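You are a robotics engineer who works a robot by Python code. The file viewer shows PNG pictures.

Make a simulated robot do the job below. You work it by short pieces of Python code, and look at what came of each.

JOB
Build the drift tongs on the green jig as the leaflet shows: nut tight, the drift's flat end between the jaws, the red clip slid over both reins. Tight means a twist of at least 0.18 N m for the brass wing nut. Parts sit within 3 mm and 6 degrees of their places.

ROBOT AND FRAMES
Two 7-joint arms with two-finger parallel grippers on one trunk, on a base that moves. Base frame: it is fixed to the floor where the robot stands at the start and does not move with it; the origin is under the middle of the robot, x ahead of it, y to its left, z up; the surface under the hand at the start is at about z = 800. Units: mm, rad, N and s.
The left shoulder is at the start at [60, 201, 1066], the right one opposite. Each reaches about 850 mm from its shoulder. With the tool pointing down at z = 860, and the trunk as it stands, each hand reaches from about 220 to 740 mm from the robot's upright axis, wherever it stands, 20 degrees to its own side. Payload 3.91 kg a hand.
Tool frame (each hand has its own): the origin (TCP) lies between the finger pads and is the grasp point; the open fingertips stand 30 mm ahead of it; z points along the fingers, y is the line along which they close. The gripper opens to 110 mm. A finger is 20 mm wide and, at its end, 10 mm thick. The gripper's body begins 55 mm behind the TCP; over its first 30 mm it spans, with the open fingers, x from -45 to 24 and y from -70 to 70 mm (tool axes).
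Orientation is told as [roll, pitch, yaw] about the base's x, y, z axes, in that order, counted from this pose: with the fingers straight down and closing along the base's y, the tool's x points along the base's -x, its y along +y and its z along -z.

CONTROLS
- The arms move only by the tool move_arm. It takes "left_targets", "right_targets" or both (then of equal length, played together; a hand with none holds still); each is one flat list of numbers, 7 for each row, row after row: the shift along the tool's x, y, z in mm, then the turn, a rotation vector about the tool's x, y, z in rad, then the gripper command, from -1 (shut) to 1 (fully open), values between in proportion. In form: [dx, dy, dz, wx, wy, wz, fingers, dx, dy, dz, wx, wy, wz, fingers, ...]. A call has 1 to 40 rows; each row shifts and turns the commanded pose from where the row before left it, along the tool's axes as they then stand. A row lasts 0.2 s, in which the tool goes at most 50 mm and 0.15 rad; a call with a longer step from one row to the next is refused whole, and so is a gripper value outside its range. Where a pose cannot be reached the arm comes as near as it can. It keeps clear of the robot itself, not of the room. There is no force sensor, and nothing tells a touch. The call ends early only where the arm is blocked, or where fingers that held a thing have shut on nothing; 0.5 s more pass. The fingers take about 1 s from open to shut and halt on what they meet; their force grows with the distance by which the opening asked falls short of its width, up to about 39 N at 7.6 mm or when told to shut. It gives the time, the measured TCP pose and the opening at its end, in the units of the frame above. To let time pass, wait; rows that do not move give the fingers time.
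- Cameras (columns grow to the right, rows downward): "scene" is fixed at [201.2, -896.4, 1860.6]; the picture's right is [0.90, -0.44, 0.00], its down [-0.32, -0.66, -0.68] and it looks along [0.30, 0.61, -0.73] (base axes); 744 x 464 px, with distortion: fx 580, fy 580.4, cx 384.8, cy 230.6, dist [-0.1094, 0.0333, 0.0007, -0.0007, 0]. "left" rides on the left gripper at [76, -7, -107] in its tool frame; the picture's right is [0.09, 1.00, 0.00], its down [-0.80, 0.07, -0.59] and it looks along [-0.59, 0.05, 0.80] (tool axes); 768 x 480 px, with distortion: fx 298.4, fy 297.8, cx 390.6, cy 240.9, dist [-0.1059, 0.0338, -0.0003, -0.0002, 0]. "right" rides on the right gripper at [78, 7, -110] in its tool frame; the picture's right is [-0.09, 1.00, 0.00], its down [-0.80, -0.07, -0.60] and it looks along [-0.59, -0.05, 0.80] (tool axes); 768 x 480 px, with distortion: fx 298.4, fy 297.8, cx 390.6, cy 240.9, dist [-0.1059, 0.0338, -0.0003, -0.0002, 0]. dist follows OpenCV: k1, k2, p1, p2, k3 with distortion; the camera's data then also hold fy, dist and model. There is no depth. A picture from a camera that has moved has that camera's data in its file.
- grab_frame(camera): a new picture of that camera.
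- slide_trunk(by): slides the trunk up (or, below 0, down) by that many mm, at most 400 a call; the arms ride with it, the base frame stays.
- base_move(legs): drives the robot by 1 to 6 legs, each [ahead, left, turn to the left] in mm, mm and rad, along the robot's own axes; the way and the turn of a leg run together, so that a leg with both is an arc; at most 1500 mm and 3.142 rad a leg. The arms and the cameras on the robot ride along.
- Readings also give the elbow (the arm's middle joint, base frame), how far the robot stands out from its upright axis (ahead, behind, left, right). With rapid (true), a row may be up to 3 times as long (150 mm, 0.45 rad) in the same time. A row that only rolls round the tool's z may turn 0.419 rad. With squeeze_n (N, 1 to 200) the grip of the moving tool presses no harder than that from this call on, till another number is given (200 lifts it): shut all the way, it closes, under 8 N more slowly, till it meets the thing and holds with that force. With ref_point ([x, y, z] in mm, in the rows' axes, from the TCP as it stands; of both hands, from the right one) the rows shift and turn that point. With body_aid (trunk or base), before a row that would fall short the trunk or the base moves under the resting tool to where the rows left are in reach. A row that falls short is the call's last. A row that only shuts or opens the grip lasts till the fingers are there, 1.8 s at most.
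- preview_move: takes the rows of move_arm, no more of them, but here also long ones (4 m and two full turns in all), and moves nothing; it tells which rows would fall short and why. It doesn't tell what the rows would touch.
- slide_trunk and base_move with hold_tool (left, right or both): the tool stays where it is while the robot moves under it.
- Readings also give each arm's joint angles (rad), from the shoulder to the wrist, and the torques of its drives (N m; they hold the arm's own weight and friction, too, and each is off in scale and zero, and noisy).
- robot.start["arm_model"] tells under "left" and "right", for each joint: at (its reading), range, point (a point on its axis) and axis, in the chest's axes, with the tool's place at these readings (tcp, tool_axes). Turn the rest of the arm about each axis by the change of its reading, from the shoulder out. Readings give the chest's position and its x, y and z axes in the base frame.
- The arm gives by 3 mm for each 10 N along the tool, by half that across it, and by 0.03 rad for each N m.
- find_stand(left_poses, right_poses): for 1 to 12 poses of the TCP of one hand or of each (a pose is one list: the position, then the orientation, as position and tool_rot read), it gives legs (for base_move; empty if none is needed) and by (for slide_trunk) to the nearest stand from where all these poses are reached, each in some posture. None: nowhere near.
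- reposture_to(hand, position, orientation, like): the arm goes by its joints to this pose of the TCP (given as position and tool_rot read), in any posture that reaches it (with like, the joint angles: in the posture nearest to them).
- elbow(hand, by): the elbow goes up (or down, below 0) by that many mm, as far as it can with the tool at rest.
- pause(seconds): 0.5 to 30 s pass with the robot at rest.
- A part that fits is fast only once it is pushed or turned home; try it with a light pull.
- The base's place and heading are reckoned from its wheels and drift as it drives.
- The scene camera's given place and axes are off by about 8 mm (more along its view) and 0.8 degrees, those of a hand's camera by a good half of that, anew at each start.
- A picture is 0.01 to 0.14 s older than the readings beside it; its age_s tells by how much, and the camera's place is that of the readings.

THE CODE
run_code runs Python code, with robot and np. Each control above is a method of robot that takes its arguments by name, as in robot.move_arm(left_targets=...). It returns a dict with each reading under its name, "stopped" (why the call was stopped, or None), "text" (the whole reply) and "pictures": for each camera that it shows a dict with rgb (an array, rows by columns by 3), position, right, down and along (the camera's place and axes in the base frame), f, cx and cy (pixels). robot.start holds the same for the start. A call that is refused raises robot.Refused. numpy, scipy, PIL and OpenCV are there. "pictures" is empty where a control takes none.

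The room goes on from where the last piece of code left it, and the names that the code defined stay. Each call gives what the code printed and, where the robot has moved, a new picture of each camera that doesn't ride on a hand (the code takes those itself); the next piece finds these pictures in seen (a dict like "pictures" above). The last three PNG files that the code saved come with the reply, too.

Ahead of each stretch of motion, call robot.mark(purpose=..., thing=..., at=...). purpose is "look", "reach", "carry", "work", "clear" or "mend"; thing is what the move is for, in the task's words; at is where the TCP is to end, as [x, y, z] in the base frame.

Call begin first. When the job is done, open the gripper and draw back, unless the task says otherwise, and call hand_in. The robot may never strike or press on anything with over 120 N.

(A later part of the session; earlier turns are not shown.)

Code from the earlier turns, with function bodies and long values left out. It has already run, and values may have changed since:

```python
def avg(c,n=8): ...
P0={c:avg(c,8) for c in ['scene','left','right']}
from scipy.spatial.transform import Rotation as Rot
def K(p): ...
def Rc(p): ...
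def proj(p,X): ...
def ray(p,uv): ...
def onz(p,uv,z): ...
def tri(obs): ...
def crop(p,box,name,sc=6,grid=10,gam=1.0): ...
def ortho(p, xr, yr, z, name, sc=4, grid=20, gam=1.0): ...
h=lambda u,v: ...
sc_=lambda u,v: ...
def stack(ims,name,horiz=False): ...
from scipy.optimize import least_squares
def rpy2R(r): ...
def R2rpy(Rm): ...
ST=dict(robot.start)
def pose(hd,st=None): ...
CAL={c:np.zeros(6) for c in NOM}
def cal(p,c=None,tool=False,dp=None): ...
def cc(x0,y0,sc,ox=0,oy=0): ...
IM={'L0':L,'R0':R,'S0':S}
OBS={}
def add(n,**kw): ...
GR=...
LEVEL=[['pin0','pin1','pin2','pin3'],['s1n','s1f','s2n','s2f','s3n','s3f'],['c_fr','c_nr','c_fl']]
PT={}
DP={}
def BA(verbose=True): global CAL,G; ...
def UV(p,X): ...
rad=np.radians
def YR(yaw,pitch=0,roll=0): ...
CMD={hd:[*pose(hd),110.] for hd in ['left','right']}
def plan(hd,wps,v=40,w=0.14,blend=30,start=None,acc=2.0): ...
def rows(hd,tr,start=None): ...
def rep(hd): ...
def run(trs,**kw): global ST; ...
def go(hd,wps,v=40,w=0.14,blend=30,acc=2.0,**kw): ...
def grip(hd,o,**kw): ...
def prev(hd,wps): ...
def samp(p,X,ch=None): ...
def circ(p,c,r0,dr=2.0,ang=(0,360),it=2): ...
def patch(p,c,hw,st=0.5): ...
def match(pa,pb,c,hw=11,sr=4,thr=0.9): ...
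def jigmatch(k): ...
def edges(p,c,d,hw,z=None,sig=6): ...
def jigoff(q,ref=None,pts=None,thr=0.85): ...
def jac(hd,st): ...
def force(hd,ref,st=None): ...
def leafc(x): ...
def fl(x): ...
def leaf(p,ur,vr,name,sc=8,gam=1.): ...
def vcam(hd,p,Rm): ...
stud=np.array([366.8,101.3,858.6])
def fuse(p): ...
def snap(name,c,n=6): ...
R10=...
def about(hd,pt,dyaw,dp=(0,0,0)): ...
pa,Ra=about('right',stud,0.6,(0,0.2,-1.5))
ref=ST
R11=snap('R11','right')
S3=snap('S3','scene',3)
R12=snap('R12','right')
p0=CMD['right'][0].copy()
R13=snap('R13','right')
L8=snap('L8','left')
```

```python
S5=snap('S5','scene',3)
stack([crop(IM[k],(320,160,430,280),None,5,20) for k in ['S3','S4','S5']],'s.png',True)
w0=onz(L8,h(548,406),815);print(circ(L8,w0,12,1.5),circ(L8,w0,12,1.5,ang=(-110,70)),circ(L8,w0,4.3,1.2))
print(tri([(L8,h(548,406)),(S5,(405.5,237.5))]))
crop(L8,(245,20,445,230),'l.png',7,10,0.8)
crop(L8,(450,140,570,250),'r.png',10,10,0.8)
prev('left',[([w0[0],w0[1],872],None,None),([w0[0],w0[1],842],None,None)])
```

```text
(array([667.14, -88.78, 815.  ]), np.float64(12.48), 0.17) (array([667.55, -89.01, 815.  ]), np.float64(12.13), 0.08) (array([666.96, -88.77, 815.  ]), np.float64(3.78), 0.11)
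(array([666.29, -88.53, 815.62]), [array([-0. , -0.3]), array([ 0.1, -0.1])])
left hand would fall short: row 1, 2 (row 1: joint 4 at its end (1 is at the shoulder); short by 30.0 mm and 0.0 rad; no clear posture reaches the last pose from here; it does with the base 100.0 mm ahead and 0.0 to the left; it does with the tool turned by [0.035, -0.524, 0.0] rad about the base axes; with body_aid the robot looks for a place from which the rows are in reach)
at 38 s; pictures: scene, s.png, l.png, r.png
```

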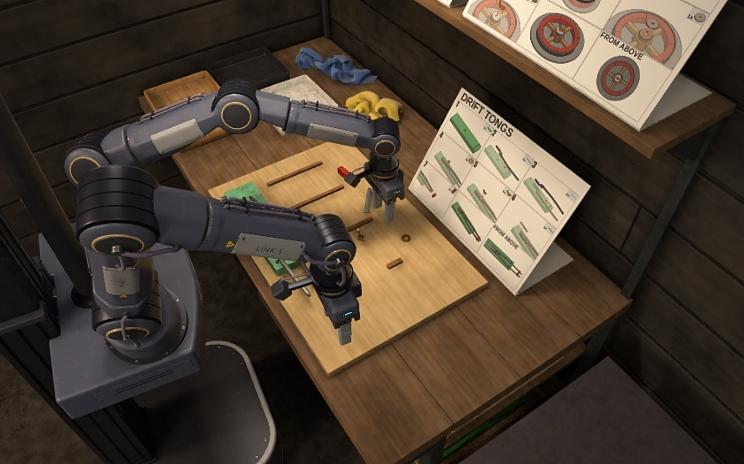

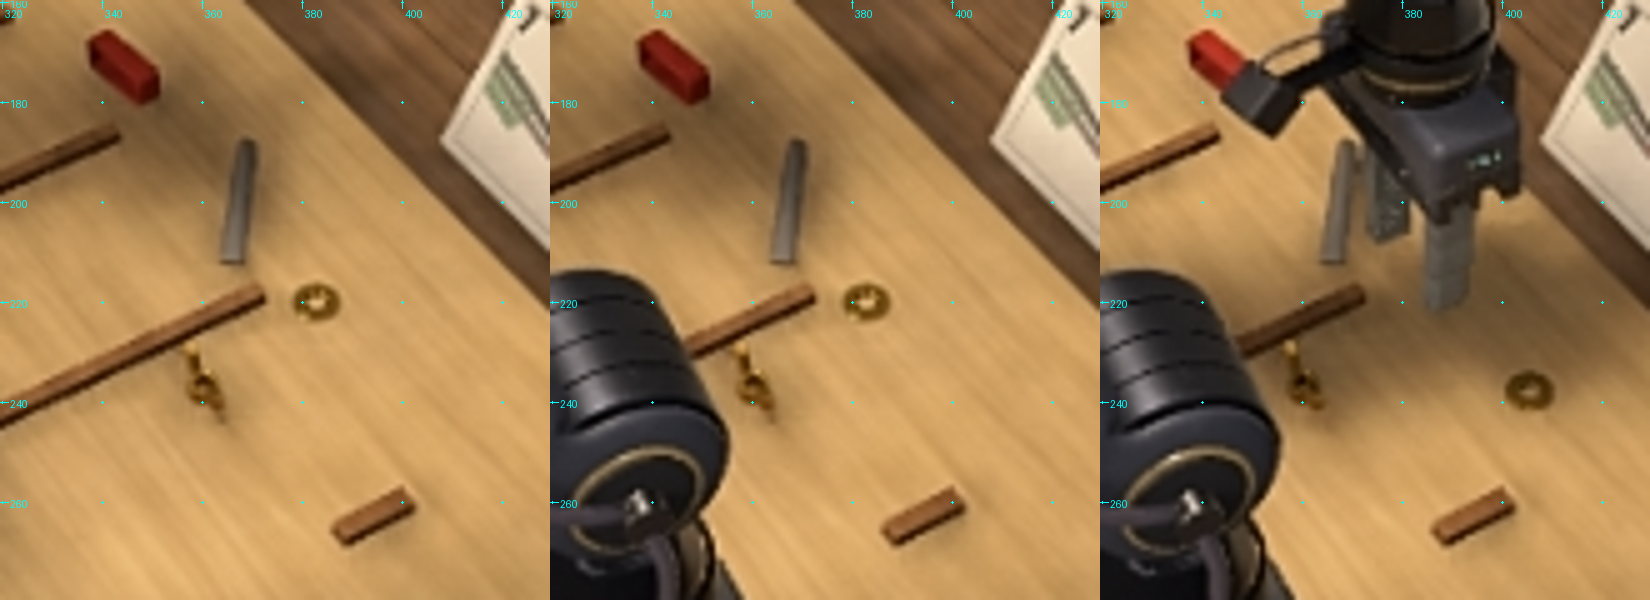

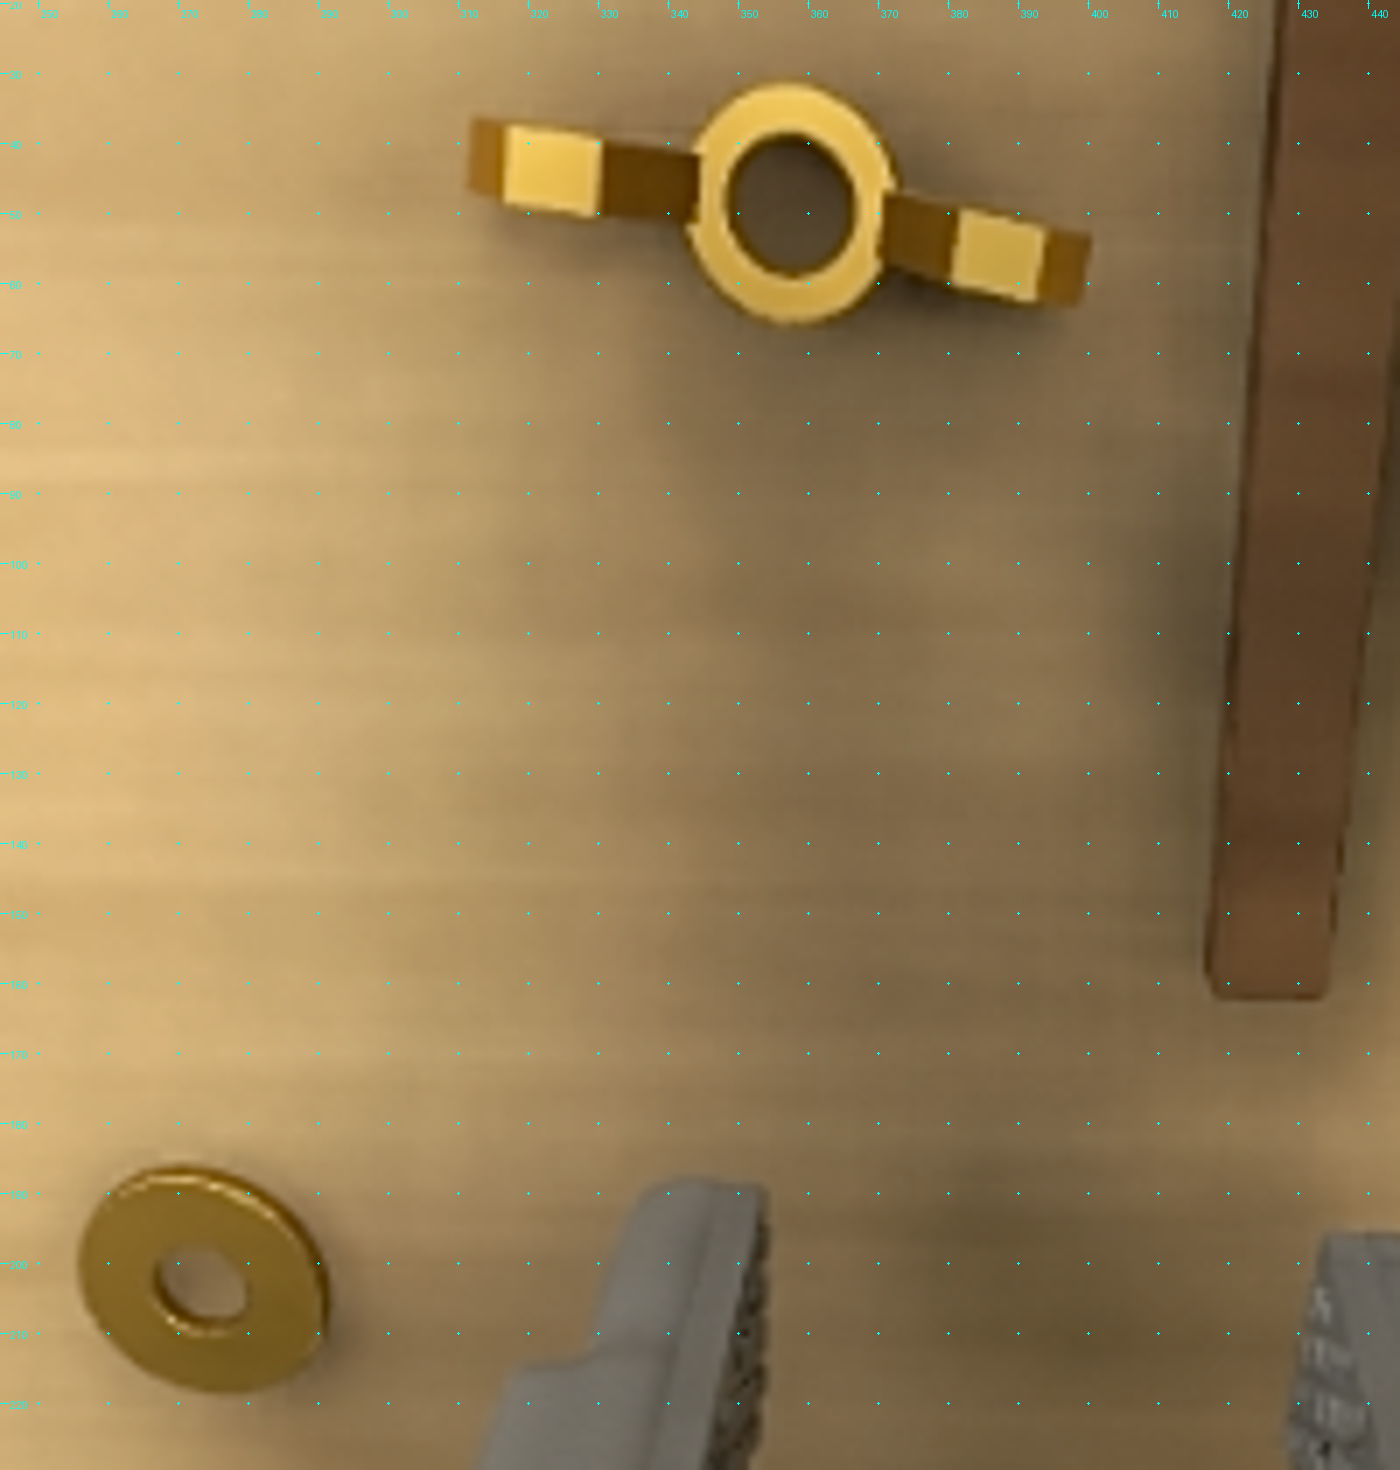

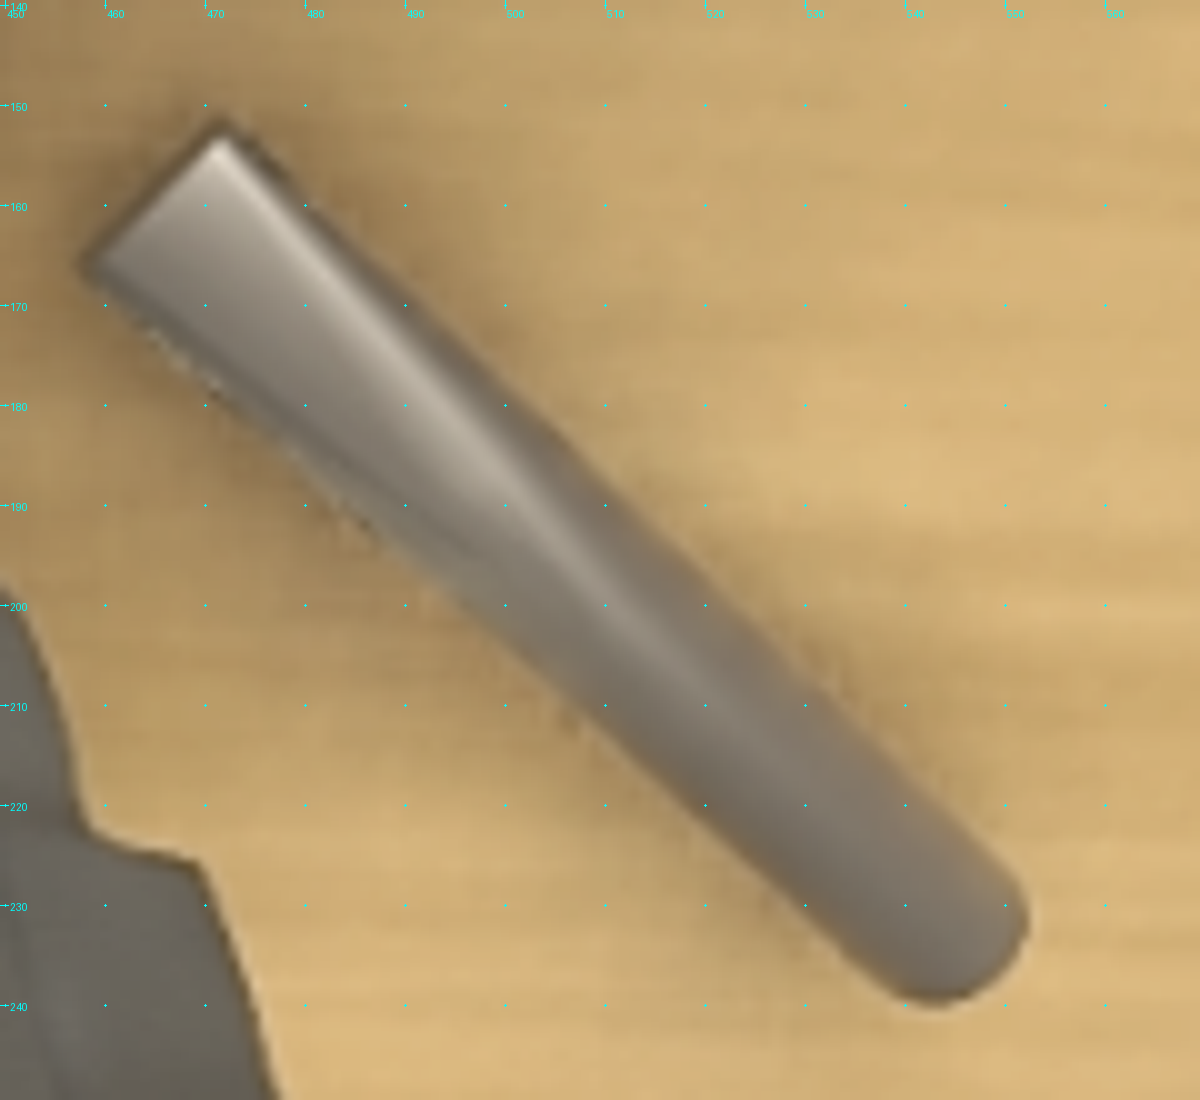

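```python
a8=cc(245,20,7);a7=cc(0,100,5)
add('s1f',L8=a8(1268,998));add('s2f',L8=h(1286,346));add('bn',L8=h(284,115));add('bf',L8=h(342,272));add('c_fr',L8=h(125,561))
add('nut',L8=a8(791,205),L7=a7(1021,117));add('wingA',L8=a8(552,170),L7=a7(914,125),R7=h(53,1022-660));add('wingB',L8=a8(997,254),L7=a7(1090,136))
OBS['boss2'].pop('R6',None)
import inspect
BA(False);print({k:PT[k] for k in ['nut','wingA','wingB','hole','s1f','bn','c_fr']},CAL)
L8=cal(IM['L8']);R7=cal(IM['R7']);L7=cal(IM['L7'])
stack([crop(R7,(0,145,60,195),None,14,10,0.7),crop(L7,(172,100,232,150),None,14,10,0.7)],'r.png',True)
ortho(L8,(545,590),(-75,5),826,'l.png',18,5,0.8)
leaf(L7,(245,280),(160,185),'s.png',25)
```

```text
{'nut': array([568.44, -42.01, 821.1 ]), 'wingA': array([568.  , -57.6 , 829.57]), 'wingB': array([569.24, -27.16, 824.39]), 'hole': array([366.23, 101.92, 839.11]), 's1f': array([620.54,   3.94, 821.3 ]), 'bn': array([ 586.45, -150.91,  821.87]), 'c_fr': array([ 775.5 , -287.16,  813.57])} {'left': array([  7.26,  -1.28, -11.31,  -0.  ,   0.  ,  -0.  ]), 'right': array([-6.87,  0.18, 11.11, -0.  , -0.  ,  0.  ]), 'scene': array([ 3.37, -1.93,  4.54, -0.01, -0.  , -0.  ])}
at 38 s; pictures: r.png, l.png, s.png
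```

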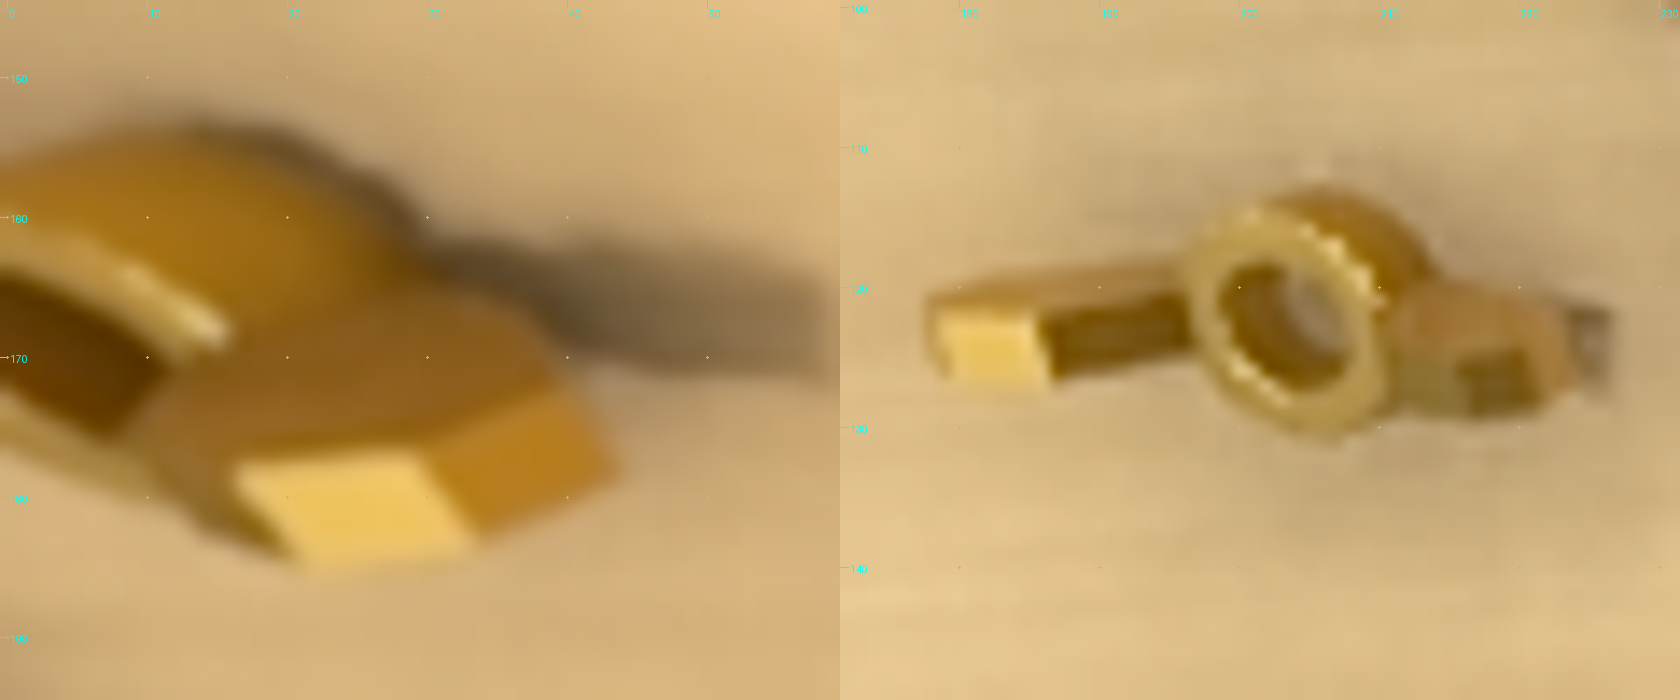

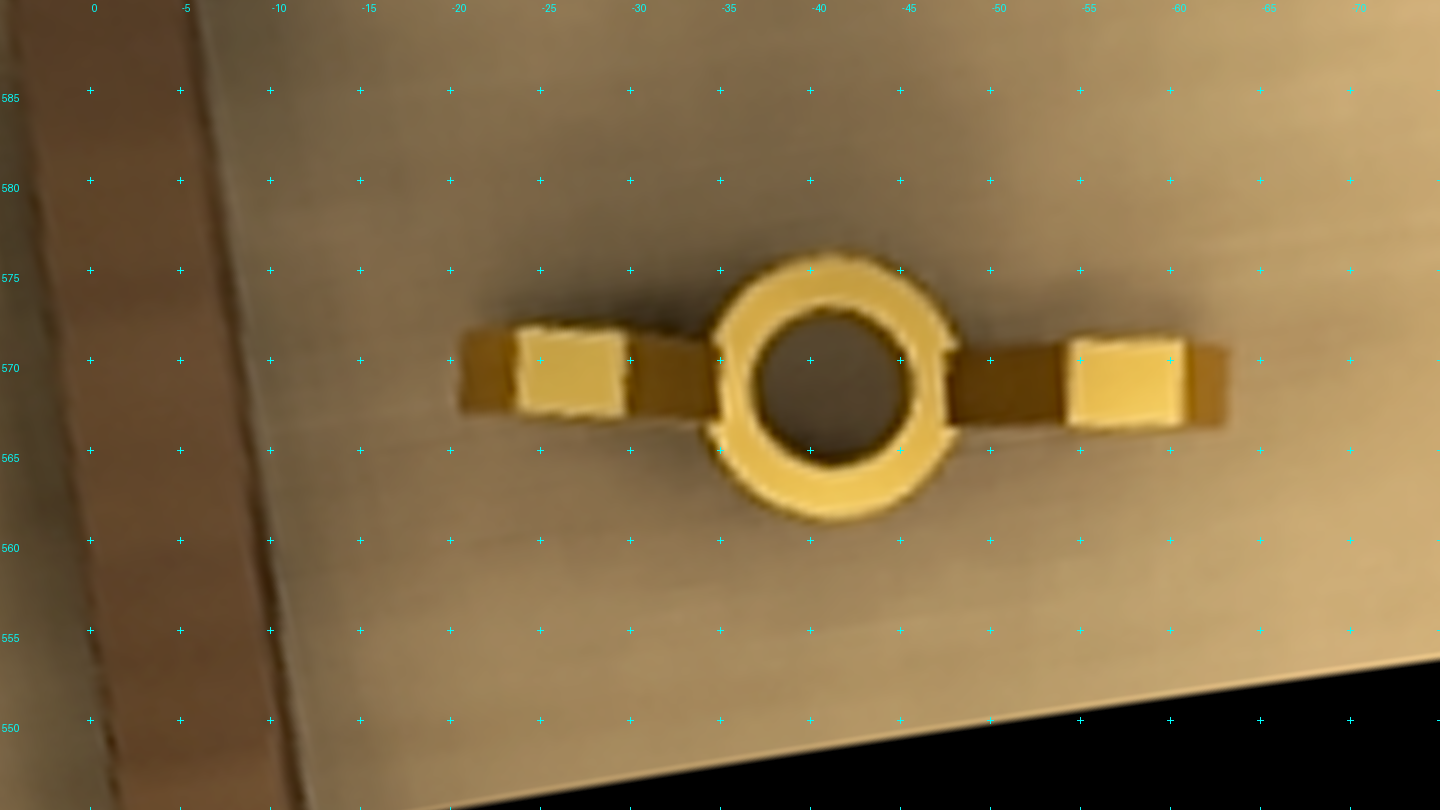

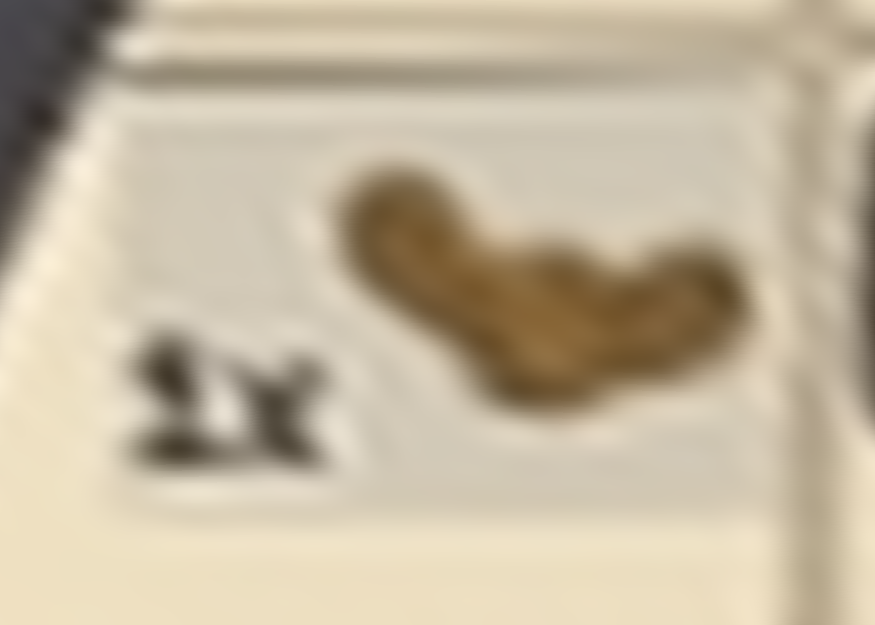

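```python
b7=cc(172,100,14,840);r7=cc(0,145,14)
add('nut',L7=b7(1289,325));add('wingA',L7=b7(991,346),R7=r7(353,508));add('wingB',L7=b7(1425,384))
add('tipA',L8=a8(469,156),R7=r7(596,428));add('tipB',L8=a8(1086,270),L7=b7(1535,377))
def BA(verbose=True):
    global CAL,G
    names=[n for n in OBS if len(OBS[n])>1]; ims=sorted({k for n in names for k in OBS[n]})
    hi=[k for k in ims if IM[k]['cam']!='scene']
    X0=np.array([tri([(cal(IM[k]),uv) for k,uv in OBS[n].items()])[0] for n in names])
    x0=np.r_[CAL['left'],CAL['right'],CAL['scene'],G,np.zeros(6*len(hi)),X0.ravel()]
    idx={k:[i for i,n in enumerate(names) if k in OBS[n]] for k in ims}; uv={k:np.array([OBS[names[i]][k] for i in idx[k]]) for k in ims}
    def f(x,show=False):
        C=dict(left=x[:6],right=x[6:12],scene=x[12:18]); w,zt,ho,xs,y1,y2,zs=x[18:25]; D=x[25:25+6*len(hi)].reshape(-1,6); X=x[25+6*len(hi):].reshape(-1,3)
        o=[C['left']/np.r_[[8]*3,[.009]*3],C['right']/np.r_[[8]*3,[.009]*3],C['scene']/np.r_[[12]*3,[.015]*3],[(w-10)/.5,(zt-30)/.4,(ho-55)/.15],(D/np.r_[[.55]*3,[.002]*3]).ravel()]
        for hd in GR:
            q=cal(P0[hd],C,True); T=np.array([[w,-ho,zt],[-w,-ho,zt],[w,ho,zt],[-w,ho,zt]])
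            e1=proj(q,T)-GR[hd]['tip']; e2=proj(q,[[xs,-y2,zs],[xs,-y1,zs],[xs,y1,zs],[xs,y2,zs]])-GR[hd]['scr']
            e3=[]
            for t,u in zip(T,GR[hd]['edge']):
                n=np.cross(t-q['position'],[0,0,1]);n/=np.linalg.norm(n); e3.append(298*n@ray(q,u))
            o+=[e1.ravel()/.4,e2.ravel()/.3,np.array(e3)/.5]
            if show: print(hd,e1.ravel(),e2.ravel(),np.array(e3))
        for k in ims:
            e=proj(cal(IM[k],C,dp=D[hi.index(k)] if k in hi else None),X[idx[k]])-uv[k]; o.append(e.ravel()/.45)
            if show: print(k,'rms',e.std().round(2),[(names[i],ee.round(1).tolist()) for i,ee in zip(idx[k],e) if abs(ee).max()>.8],(D[hi.index(k)][:3],np.degrees(D[hi.index(k)][3:])) if k in hi else '')
        for g in LEVEL:
            z=np.array([X[names.index(n),2] for n in g if n in names]); o.append((z-z.mean())/.2)
        return np.concatenate(o)
    sol=least_squares(f,x0,x_scale='jac',loss='soft_l1',f_scale=2.5); x=sol.x
    CAL=dict(left=x[:6],right=x[6:12],scene=x[12:18]);G=x[18:25]
    for i,k in enumerate(hi): DP[k]=x[25+6*i:31+6*i]
    for n,X in zip(names,x[25+6*len(hi):].reshape(-1,3)): PT[n]=X
    if verbose:
        f(x,True)
        for i,c in enumerate(CAL): print(c,CAL[c][:3],np.degrees(CAL[c][3:]))
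        print('G',G); print({n:PT[n].round(1).tolist() for n in names if n[0]!='_'})
def cm(k): return cal(IM[k],dp=DP.get(k))
BA()
L8=cm('L8');print(circ(L8,[667.4,-89,815],12,1.5,ang=(-110,70)))
```

```text
left [ 0.18 -0.17  0.19  0.16  0.03 -0.   -0.15 -0.19] [-0.06 -0.05  0.11  0.05 -0.06 -0.01  0.04  0.11] [ 0.21 -0.14  0.14  0.07]
right [ 0.27  0.3   0.12  0.24  0.15 -0.1  -0.02  0.08] [-0.03 -0.13 -0.03  0.11  0.11  0.23 -0.13 -0.29] [-0.05  0.4   0.03  0.09]
L0 rms 0.19 [] (array([0.17, 0.14, 0.06]), array([-0.01, -0.05,  0.04]))
L1 rms 0.1 [] (array([ 0.1 , -0.04, -0.05]), array([0.01, 0.04, 0.03]))
L7 rms 0.24 [] (array([-0.19, -0.14,  0.3 ]), array([0.04, 0.01, 0.02]))
L8 rms 0.31 [('tipA', [0.2, 0.8])] (array([-0.68, -0.73, -0.59]), array([-0.06, -0.02, -0.06]))
R0 rms 0.24 [('s1n', [0.8, -0.1])] (array([-0.11,  0.22,  0.26]), array([ 0.01,  0.03, -0.01]))
R6 rms 0.13 [] (array([ 0.22,  0.29, -0.3 ]), array([ 0.05, -0.04,  0.05]))
R7 rms 0.68 [('wingA', [-0.4, -1.6]), ('tipA', [0.3, 1.3])] (array([0.43, 0.19, 0.28]), array([ 0.06, -0.  , -0.14]))
S0 rms 0.33 [('stud0', [-0.3, 0.9])] 
left [  6.44  -1.1  -10.32] [ 0.02  0.36 -0.03]
right [-7.52  0.1  12.05] [-0.13 -0.26  0.22]
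scene [ 4.07 -1.4   2.11] [-0.69 -0.15 -0.16]
G [  9.55  30.    55.17  23.48  24.77  45.16 -63.06]
{'hole': [366.5, 101.7, 838.3], 'pin0': [358.1, -45.7, 846.6], 'pin1': [375.2, -43.3, 846.6], 'pin2': [395.8, -40.4, 846.6], 'pin3': [412.7, -38.0, 846.5], 's1n': [457.9, -16.7, 820.1], 's1f': [620.6, 3.7, 820.2], 's2n': [439.4, 121.2, 820.1], 's2f': [602.5, 143.1, 820.2], 's3n': [423.8, 234.7, 820.1], 's3f': [587.1, 257.2, 820.1], 'washer': [643.1, -11.8, 815.0], 'bn': [586.3, -150.9, 821.1], 'bf': [625.8, -145.9, 821.1], 'boss2': [658.0, -254.9, 825.9], 'c_fr': [775.1, -287.1, 812.7], 'c_nr': [360.7, -341.6, 812.8], 'c_fl': [690.4, 345.7, 812.8], 'stud0': [466.1, 185.1, 840.6], 'nut': [568.5, -42.1, 820.4], 'wingA': [567.9, -57.5, 829.4], 'wingB': [568.8, -27.4, 830.8], 'tipA': [568.7, -63.6, 825.0], 'tipB': [568.9, -21.3, 827.8]}
(array([666.62, -89.61, 815.  ]), np.float64(12.08), 0.07)
at 38 s; pictures: none, as the robot has not moved
```

```python
robot.mark(purpose='reach',thing='brass wing nut',at=[568.6,-42,852])
go('left',[([568.7,-42,874],YR(-1.4),54),([568.7,-42,851.8],None,None)],v=24,blend=8)
L9=snap('L9','left')
crop(L9,(320,150,470,260),'l.png',10,10,0.7)
```

```text
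left t 39.5 pos [566.5 -40.9 853.8] rpy [ 0.34 -0.06 -1.15] open 53.4 | err [-2.2  1.1  2. ] [ 0.34 -0.06  0.25] 
   q [-0.492, 1.23, -0.147, 1.063, -0.216, 1.014, 0.541] tq [-6.35, -18.73, 1.63, -5.31, -0.15, -0.14, -0.05] chest [0.7, -0.6, 1066.1]
at 40 s; pictures: scene, l.png
```

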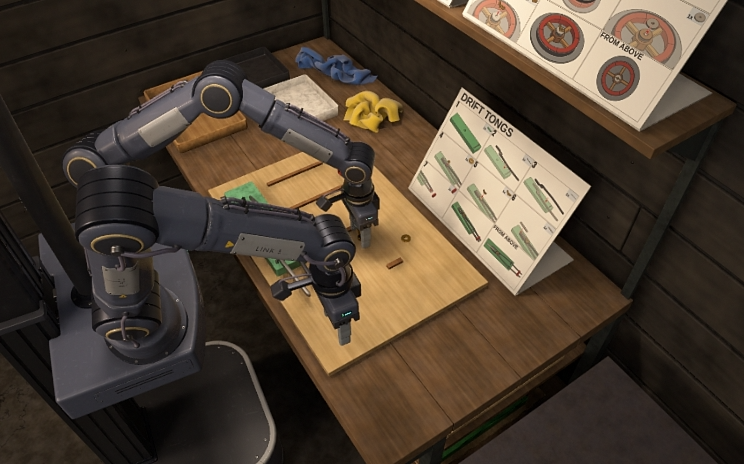

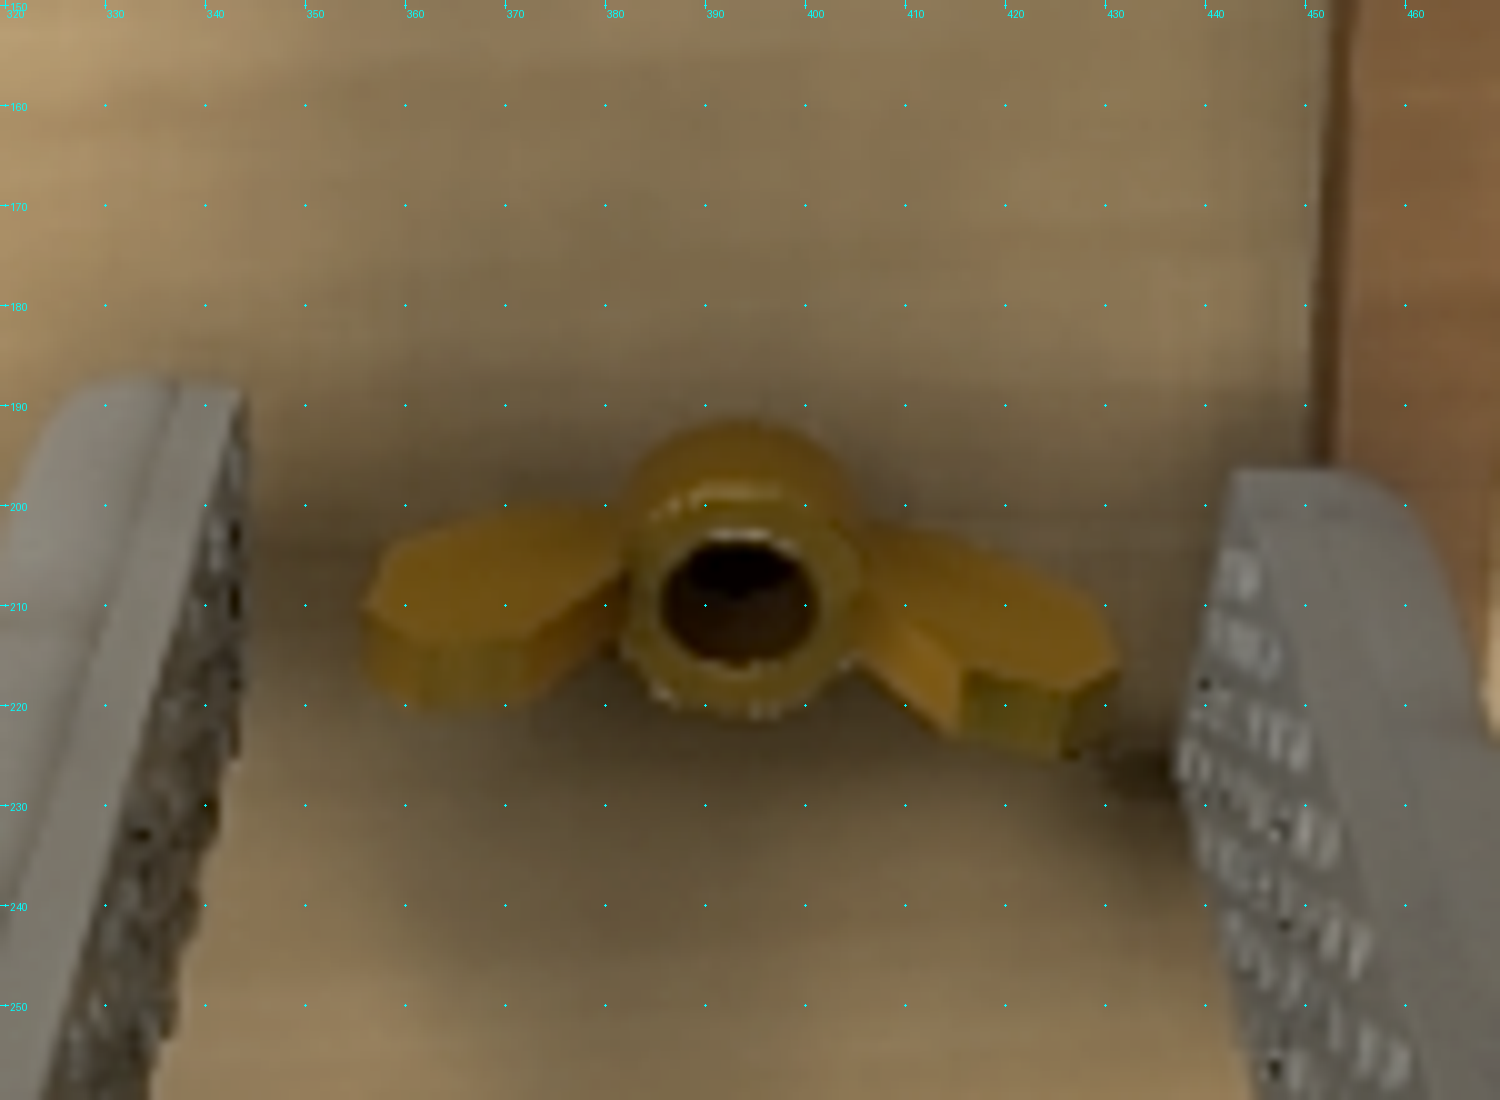

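```python
a9=cc(320,150,10)
def intool(q,X): return q['tR'].T@(np.array(X)-q['tp'])
for n,uv in dict(nut=a9(741,601),wingA=a9(467,677),wingB=a9(1015,717),tipA=a9(361,640),tipB=a9(1115,700)).items():
    X=tri([(L9,uv)]+[(cm(k),u_) for k,u_ in OBS[n].items()]);print(n,X[0],'in tool',intool(L9,onz(L9,uv,dict(nut=820.5,wingA=830,wingB=830,tipA=826,tipB=826)[n])))
print(L9['tp'])
```

```text
nut [568.17 -40.94 822.81] in tool [-3.21  1.01 33.52]
wingA [568.14 -56.74 830.64] in tool [ -3.82 -14.2   23.93]
wingB [568.47 -26.26 833.24] in tool [-3.87 16.34 24.11]
tipA [569.37 -62.83 825.18] in tool [ -4.34 -20.41  27.89]
tipB [568.63 -20.28 830.31] in tool [-4.72 22.6  28.15]
[566.32 -41.14 854.01]
at 40 s; pictures: none, as the robot has not moved
```

```python
p=CMD['left'][0]+[2.6,0.9,-1.3];Rm=YR(-1.5)
run({'left':[(p,Rm,54),(p,Rm,54),(p,Rm,0)]},squeeze_n=20)
L10=snap('L10','left')
crop(L10,(320,150,470,260),'l.png',10,10,0.7);print(L10['tp'])
```

```text
left t 41.1 pos [569.1 -38.4 853. ] rpy [ 0.57  0.23 -1.38] open 40.3 | err [-2.2  2.7  2.5] [0.58 0.21 0.12] 
   q [-0.485, 1.234, -0.147, 1.049, -0.218, 1.026, 0.531] tq [-7.99, -17.66, 2.95, -5.0, 0.37, -1.2, -0.17] chest [0.2, -0.1, 1066.0]
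[569.12 -38.32 853.34]
at 41 s; pictures: scene, l.png
```

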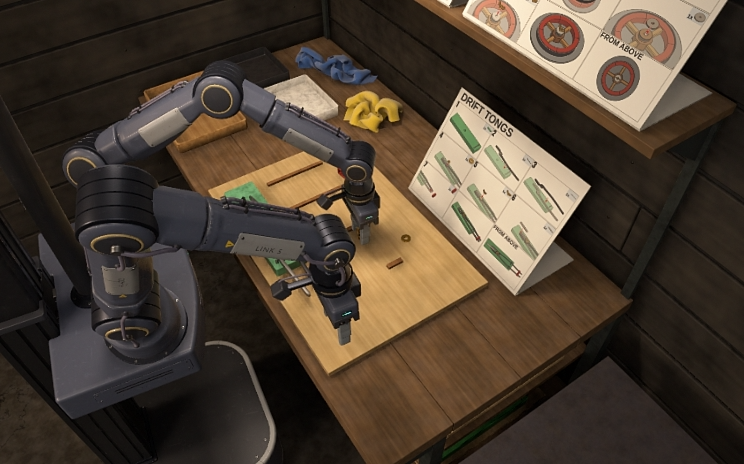

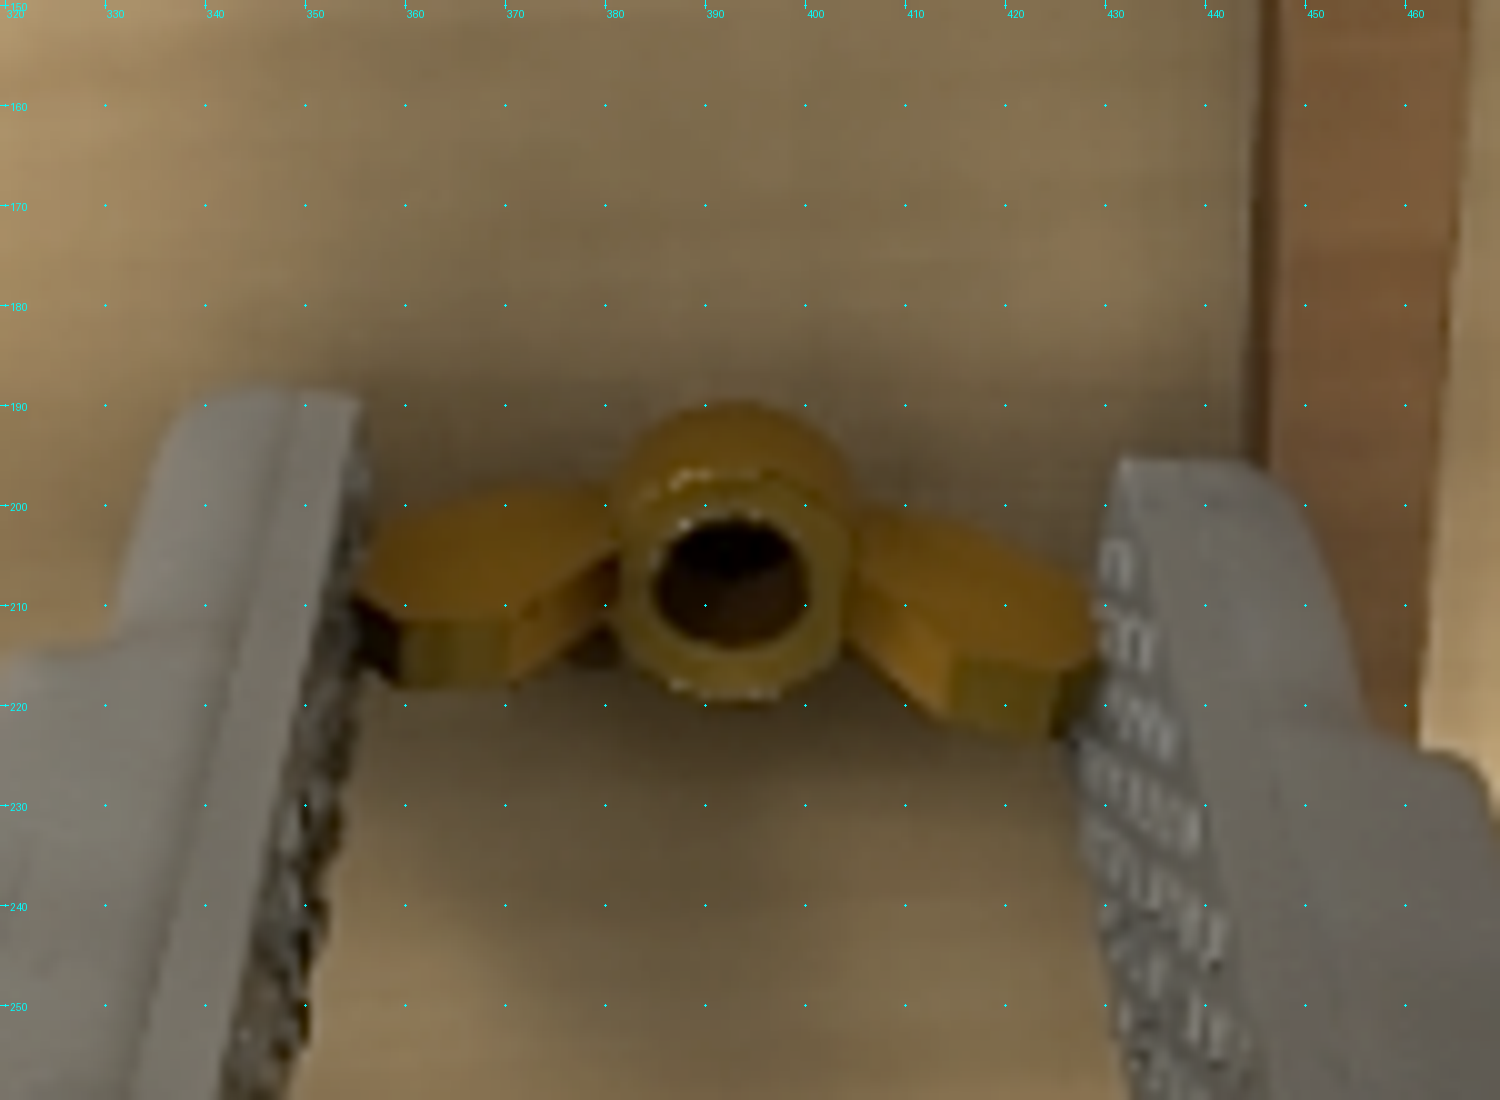

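```python
robot.mark(purpose='carry',thing='brass wing nut',at=[440,340,960])
p=CMD['left'][0]
go('left',[([p[0],p[1],900],YR(4),None),([440,340,960],YR(80),None)],v=36,w=0.145,blend=20)
L11=snap('L11','left');S6=snap('S6','scene',3)
w1=circ(S6,[666.8,-89.2,814],12,3);print(w1)
crop(L11,(320,150,470,260),'l.png',8,10,0.7)
if w1[2]<0.4:
    robot.mark(purpose='reach',thing='brass washer',at=[667,-89.3,843])
    go('right',[([667,-89.3,900],YR(0),44),([667,-89.3,866],None,None)],v=42,blend=25)
    R14=snap('R14','right');crop(R14,(200,0,600,310),'r.png',4,20,0.7)
    print(circ(R14,[667,-89.3,815],12,2,ang=(-90,90)),circ(R14,[667,-89.3,815],4.3,1.2),R14['tp'])
```

```text
left t 45.2 pos [438.  340.3 960.3] rpy [ 0.4   0.11 80.1 ] open 40.3 | err [-2.   0.3  0.3] [-0.04  0.41  0.1 ] 
   q [-0.243, 0.461, -0.644, 1.759, -0.079, 0.892, 1.11] tq [-5.79, -10.14, 1.72, -5.21, 0.04, -0.11, -0.01] chest [1.3, 0.2, 1065.9]
(array([666.84, -88.35, 814.  ]), np.float64(12.21), 0.24)
right t 48.8 pos [668.1 -89.6 867.4] rpy [ 0.11  0.17 -0.06] open 44.7 | err [ 1.1 -0.3  1.4] [ 0.11  0.17 -0.06] 
   q [-0.166, 1.304, 0.033, 0.66, -0.393, 1.264, 0.312] tq [-6.07, -18.32, 0.97, -5.1, -0.06, -0.02, -0.12] chest [2.2, 1.0, 1065.0]
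(array([667.64, -88.79, 815.  ]), np.float64(12.19), 0.15) (array([667.45, -89.28, 815.  ]), np.float64(4.46), 0.13) [667.73 -89.08 867.23]
at 49 s; pictures: scene, l.png, r.png
```

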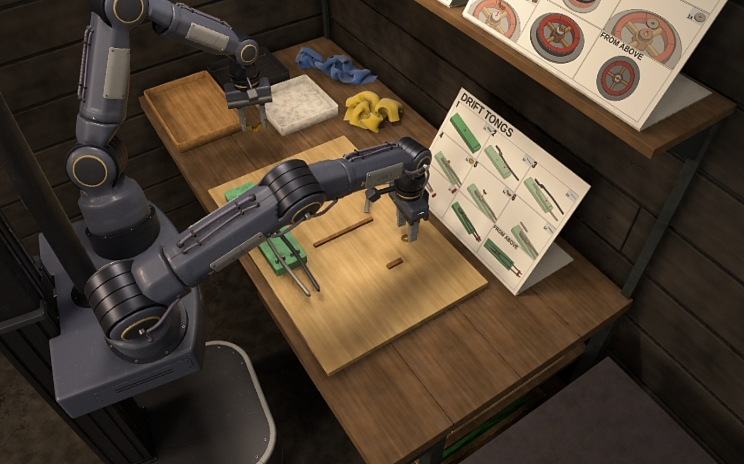

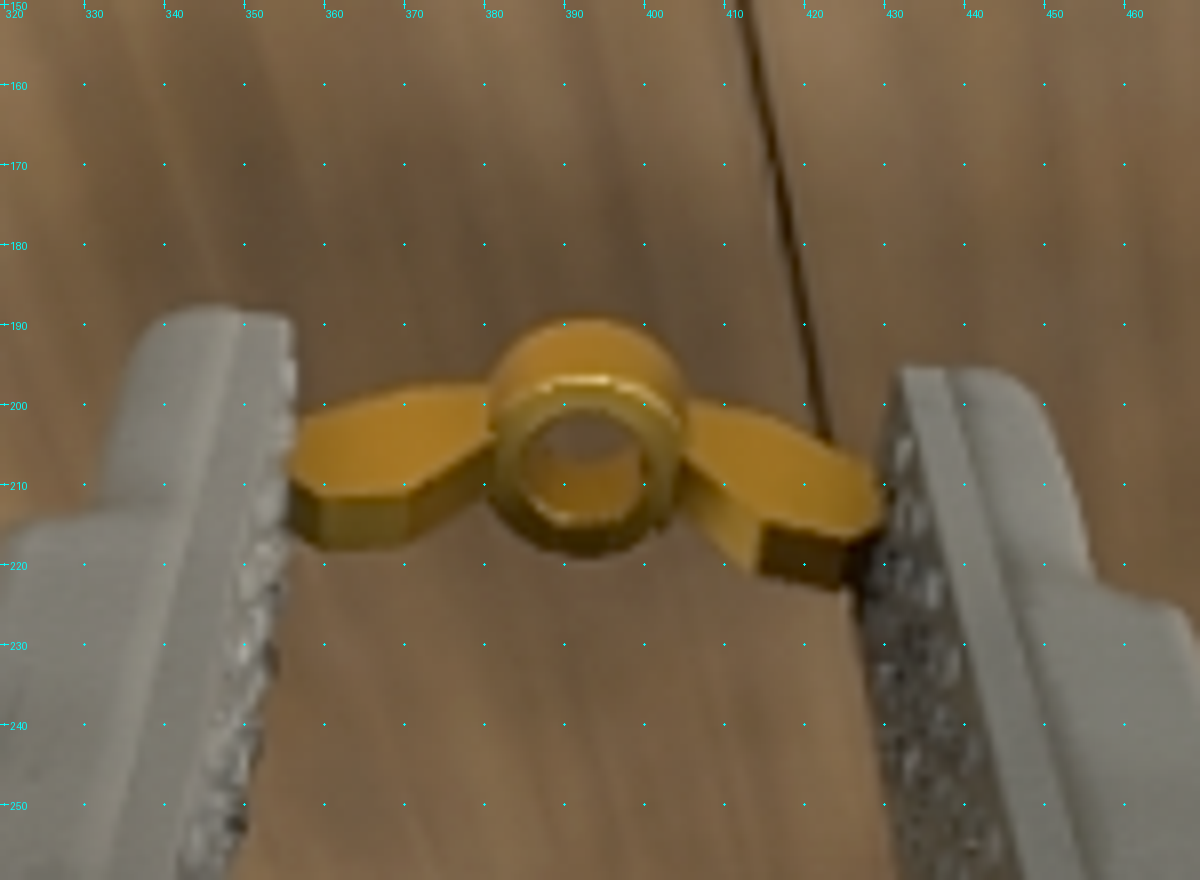

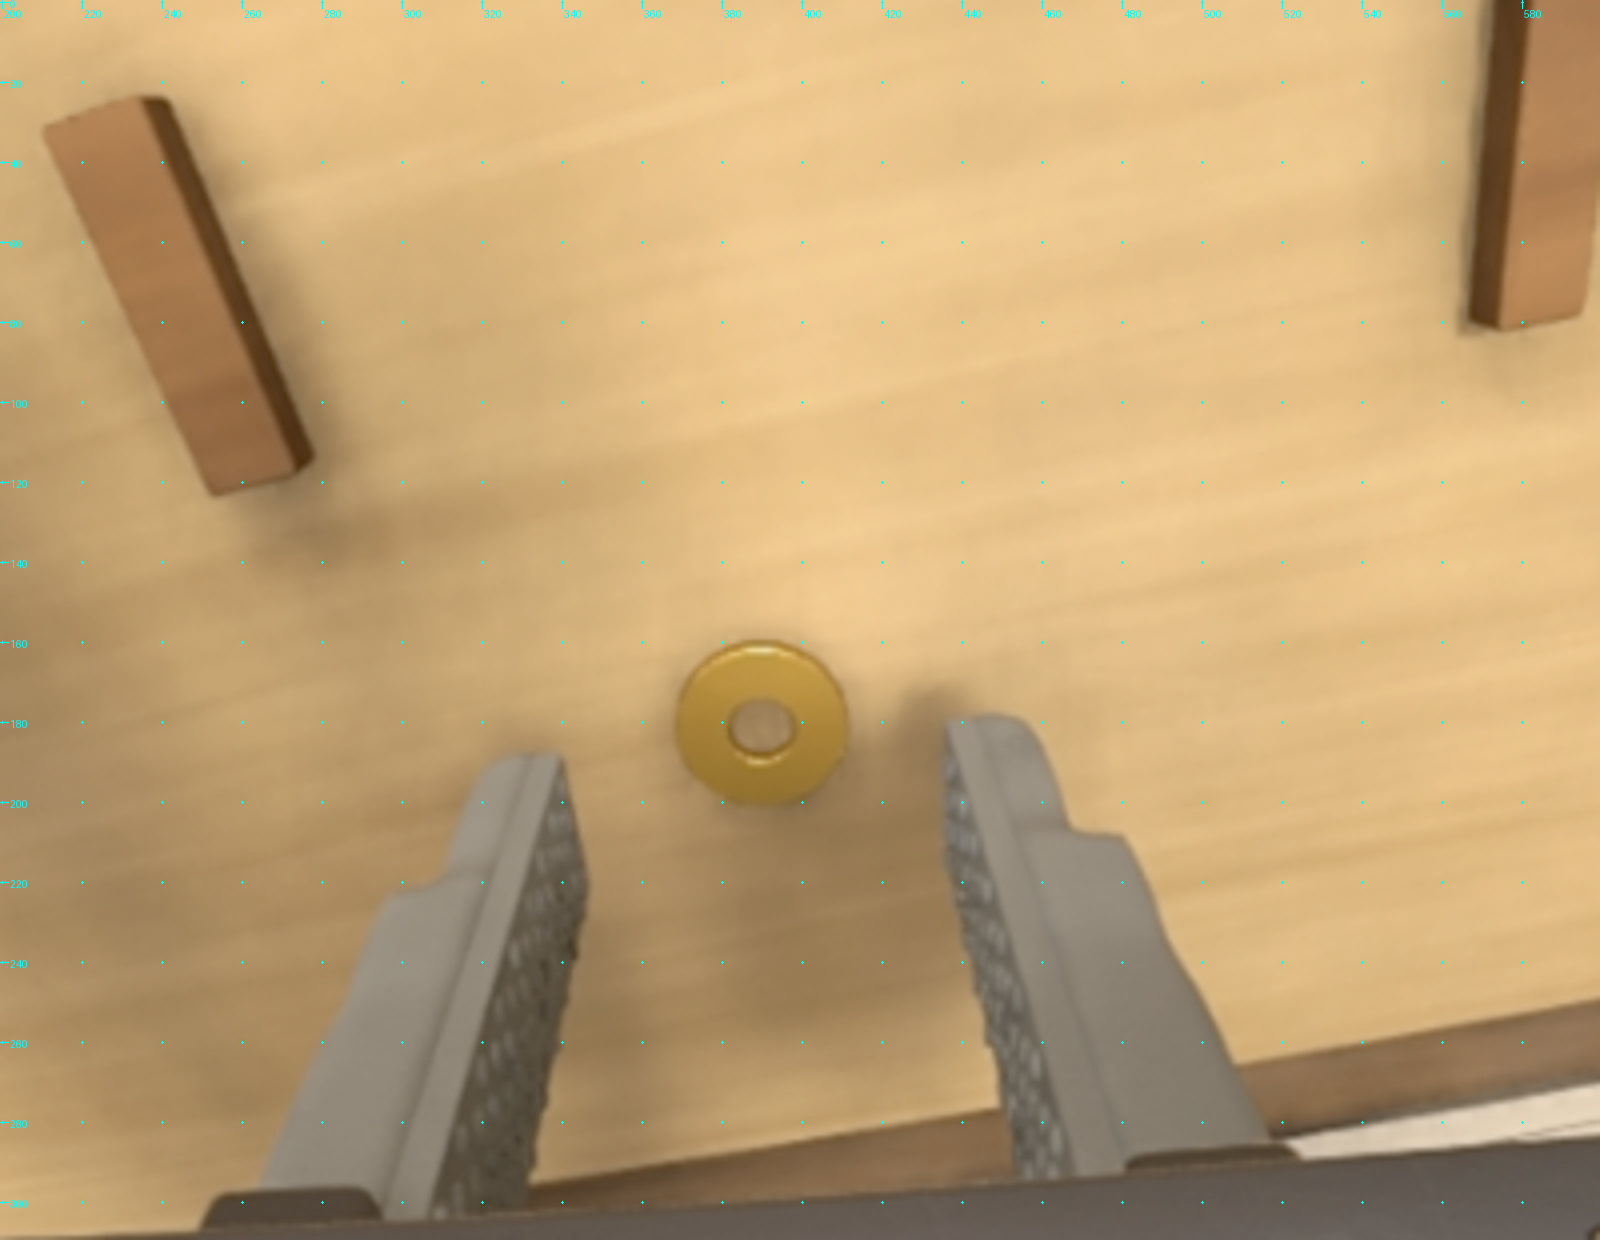

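```python
ref=ST
go('right',[([666.8,-89.3,842.0],None,36)],v=10);force('right',ref)
R15=snap('R15','right');crop(R15,(310,140,470,260),'r.png',8,10,0.7)
for z in (815,816):print(circ(R15,[667,-89.3,z],12,2,ang=(-90,90)),circ(R15,[667,-89.3,z],4.3,1.2),R15['tp'])
```

```text
right t 50.1 pos [667.2 -89.2 844.5] rpy [ 0.    0.11 -0.29] open 36.7 | err [0.4 0.1 2.5] [ 0.    0.11 -0.29] 
   q [-0.155, 1.34, 0.026, 0.658, -0.394, 1.229, 0.314] tq [-6.93, -16.06, 1.25, -4.48, 0.11, -0.27, -0.16] chest [1.7, 0.9, 1065.1]
   F on hand ~ [-0.84 -1.75  3.27] dtq [-0.86  2.26  0.28  0.62  0.17 -0.25 -0.04]
(array([668.13, -88.14, 815.  ]), np.float64(11.63), 0.13) (array([667.7 , -88.25, 815.  ]), np.float64(4.63), 0.1) [667.17 -88.84 844.52]
(array([667.6 , -88.09, 816.  ]), np.float64(11.53), 0.12) (array([667.13, -88.2 , 816.  ]), np.float64(4.6), 0.09) [667.17 -88.84 844.52]
at 50 s; pictures: scene, r.png
```

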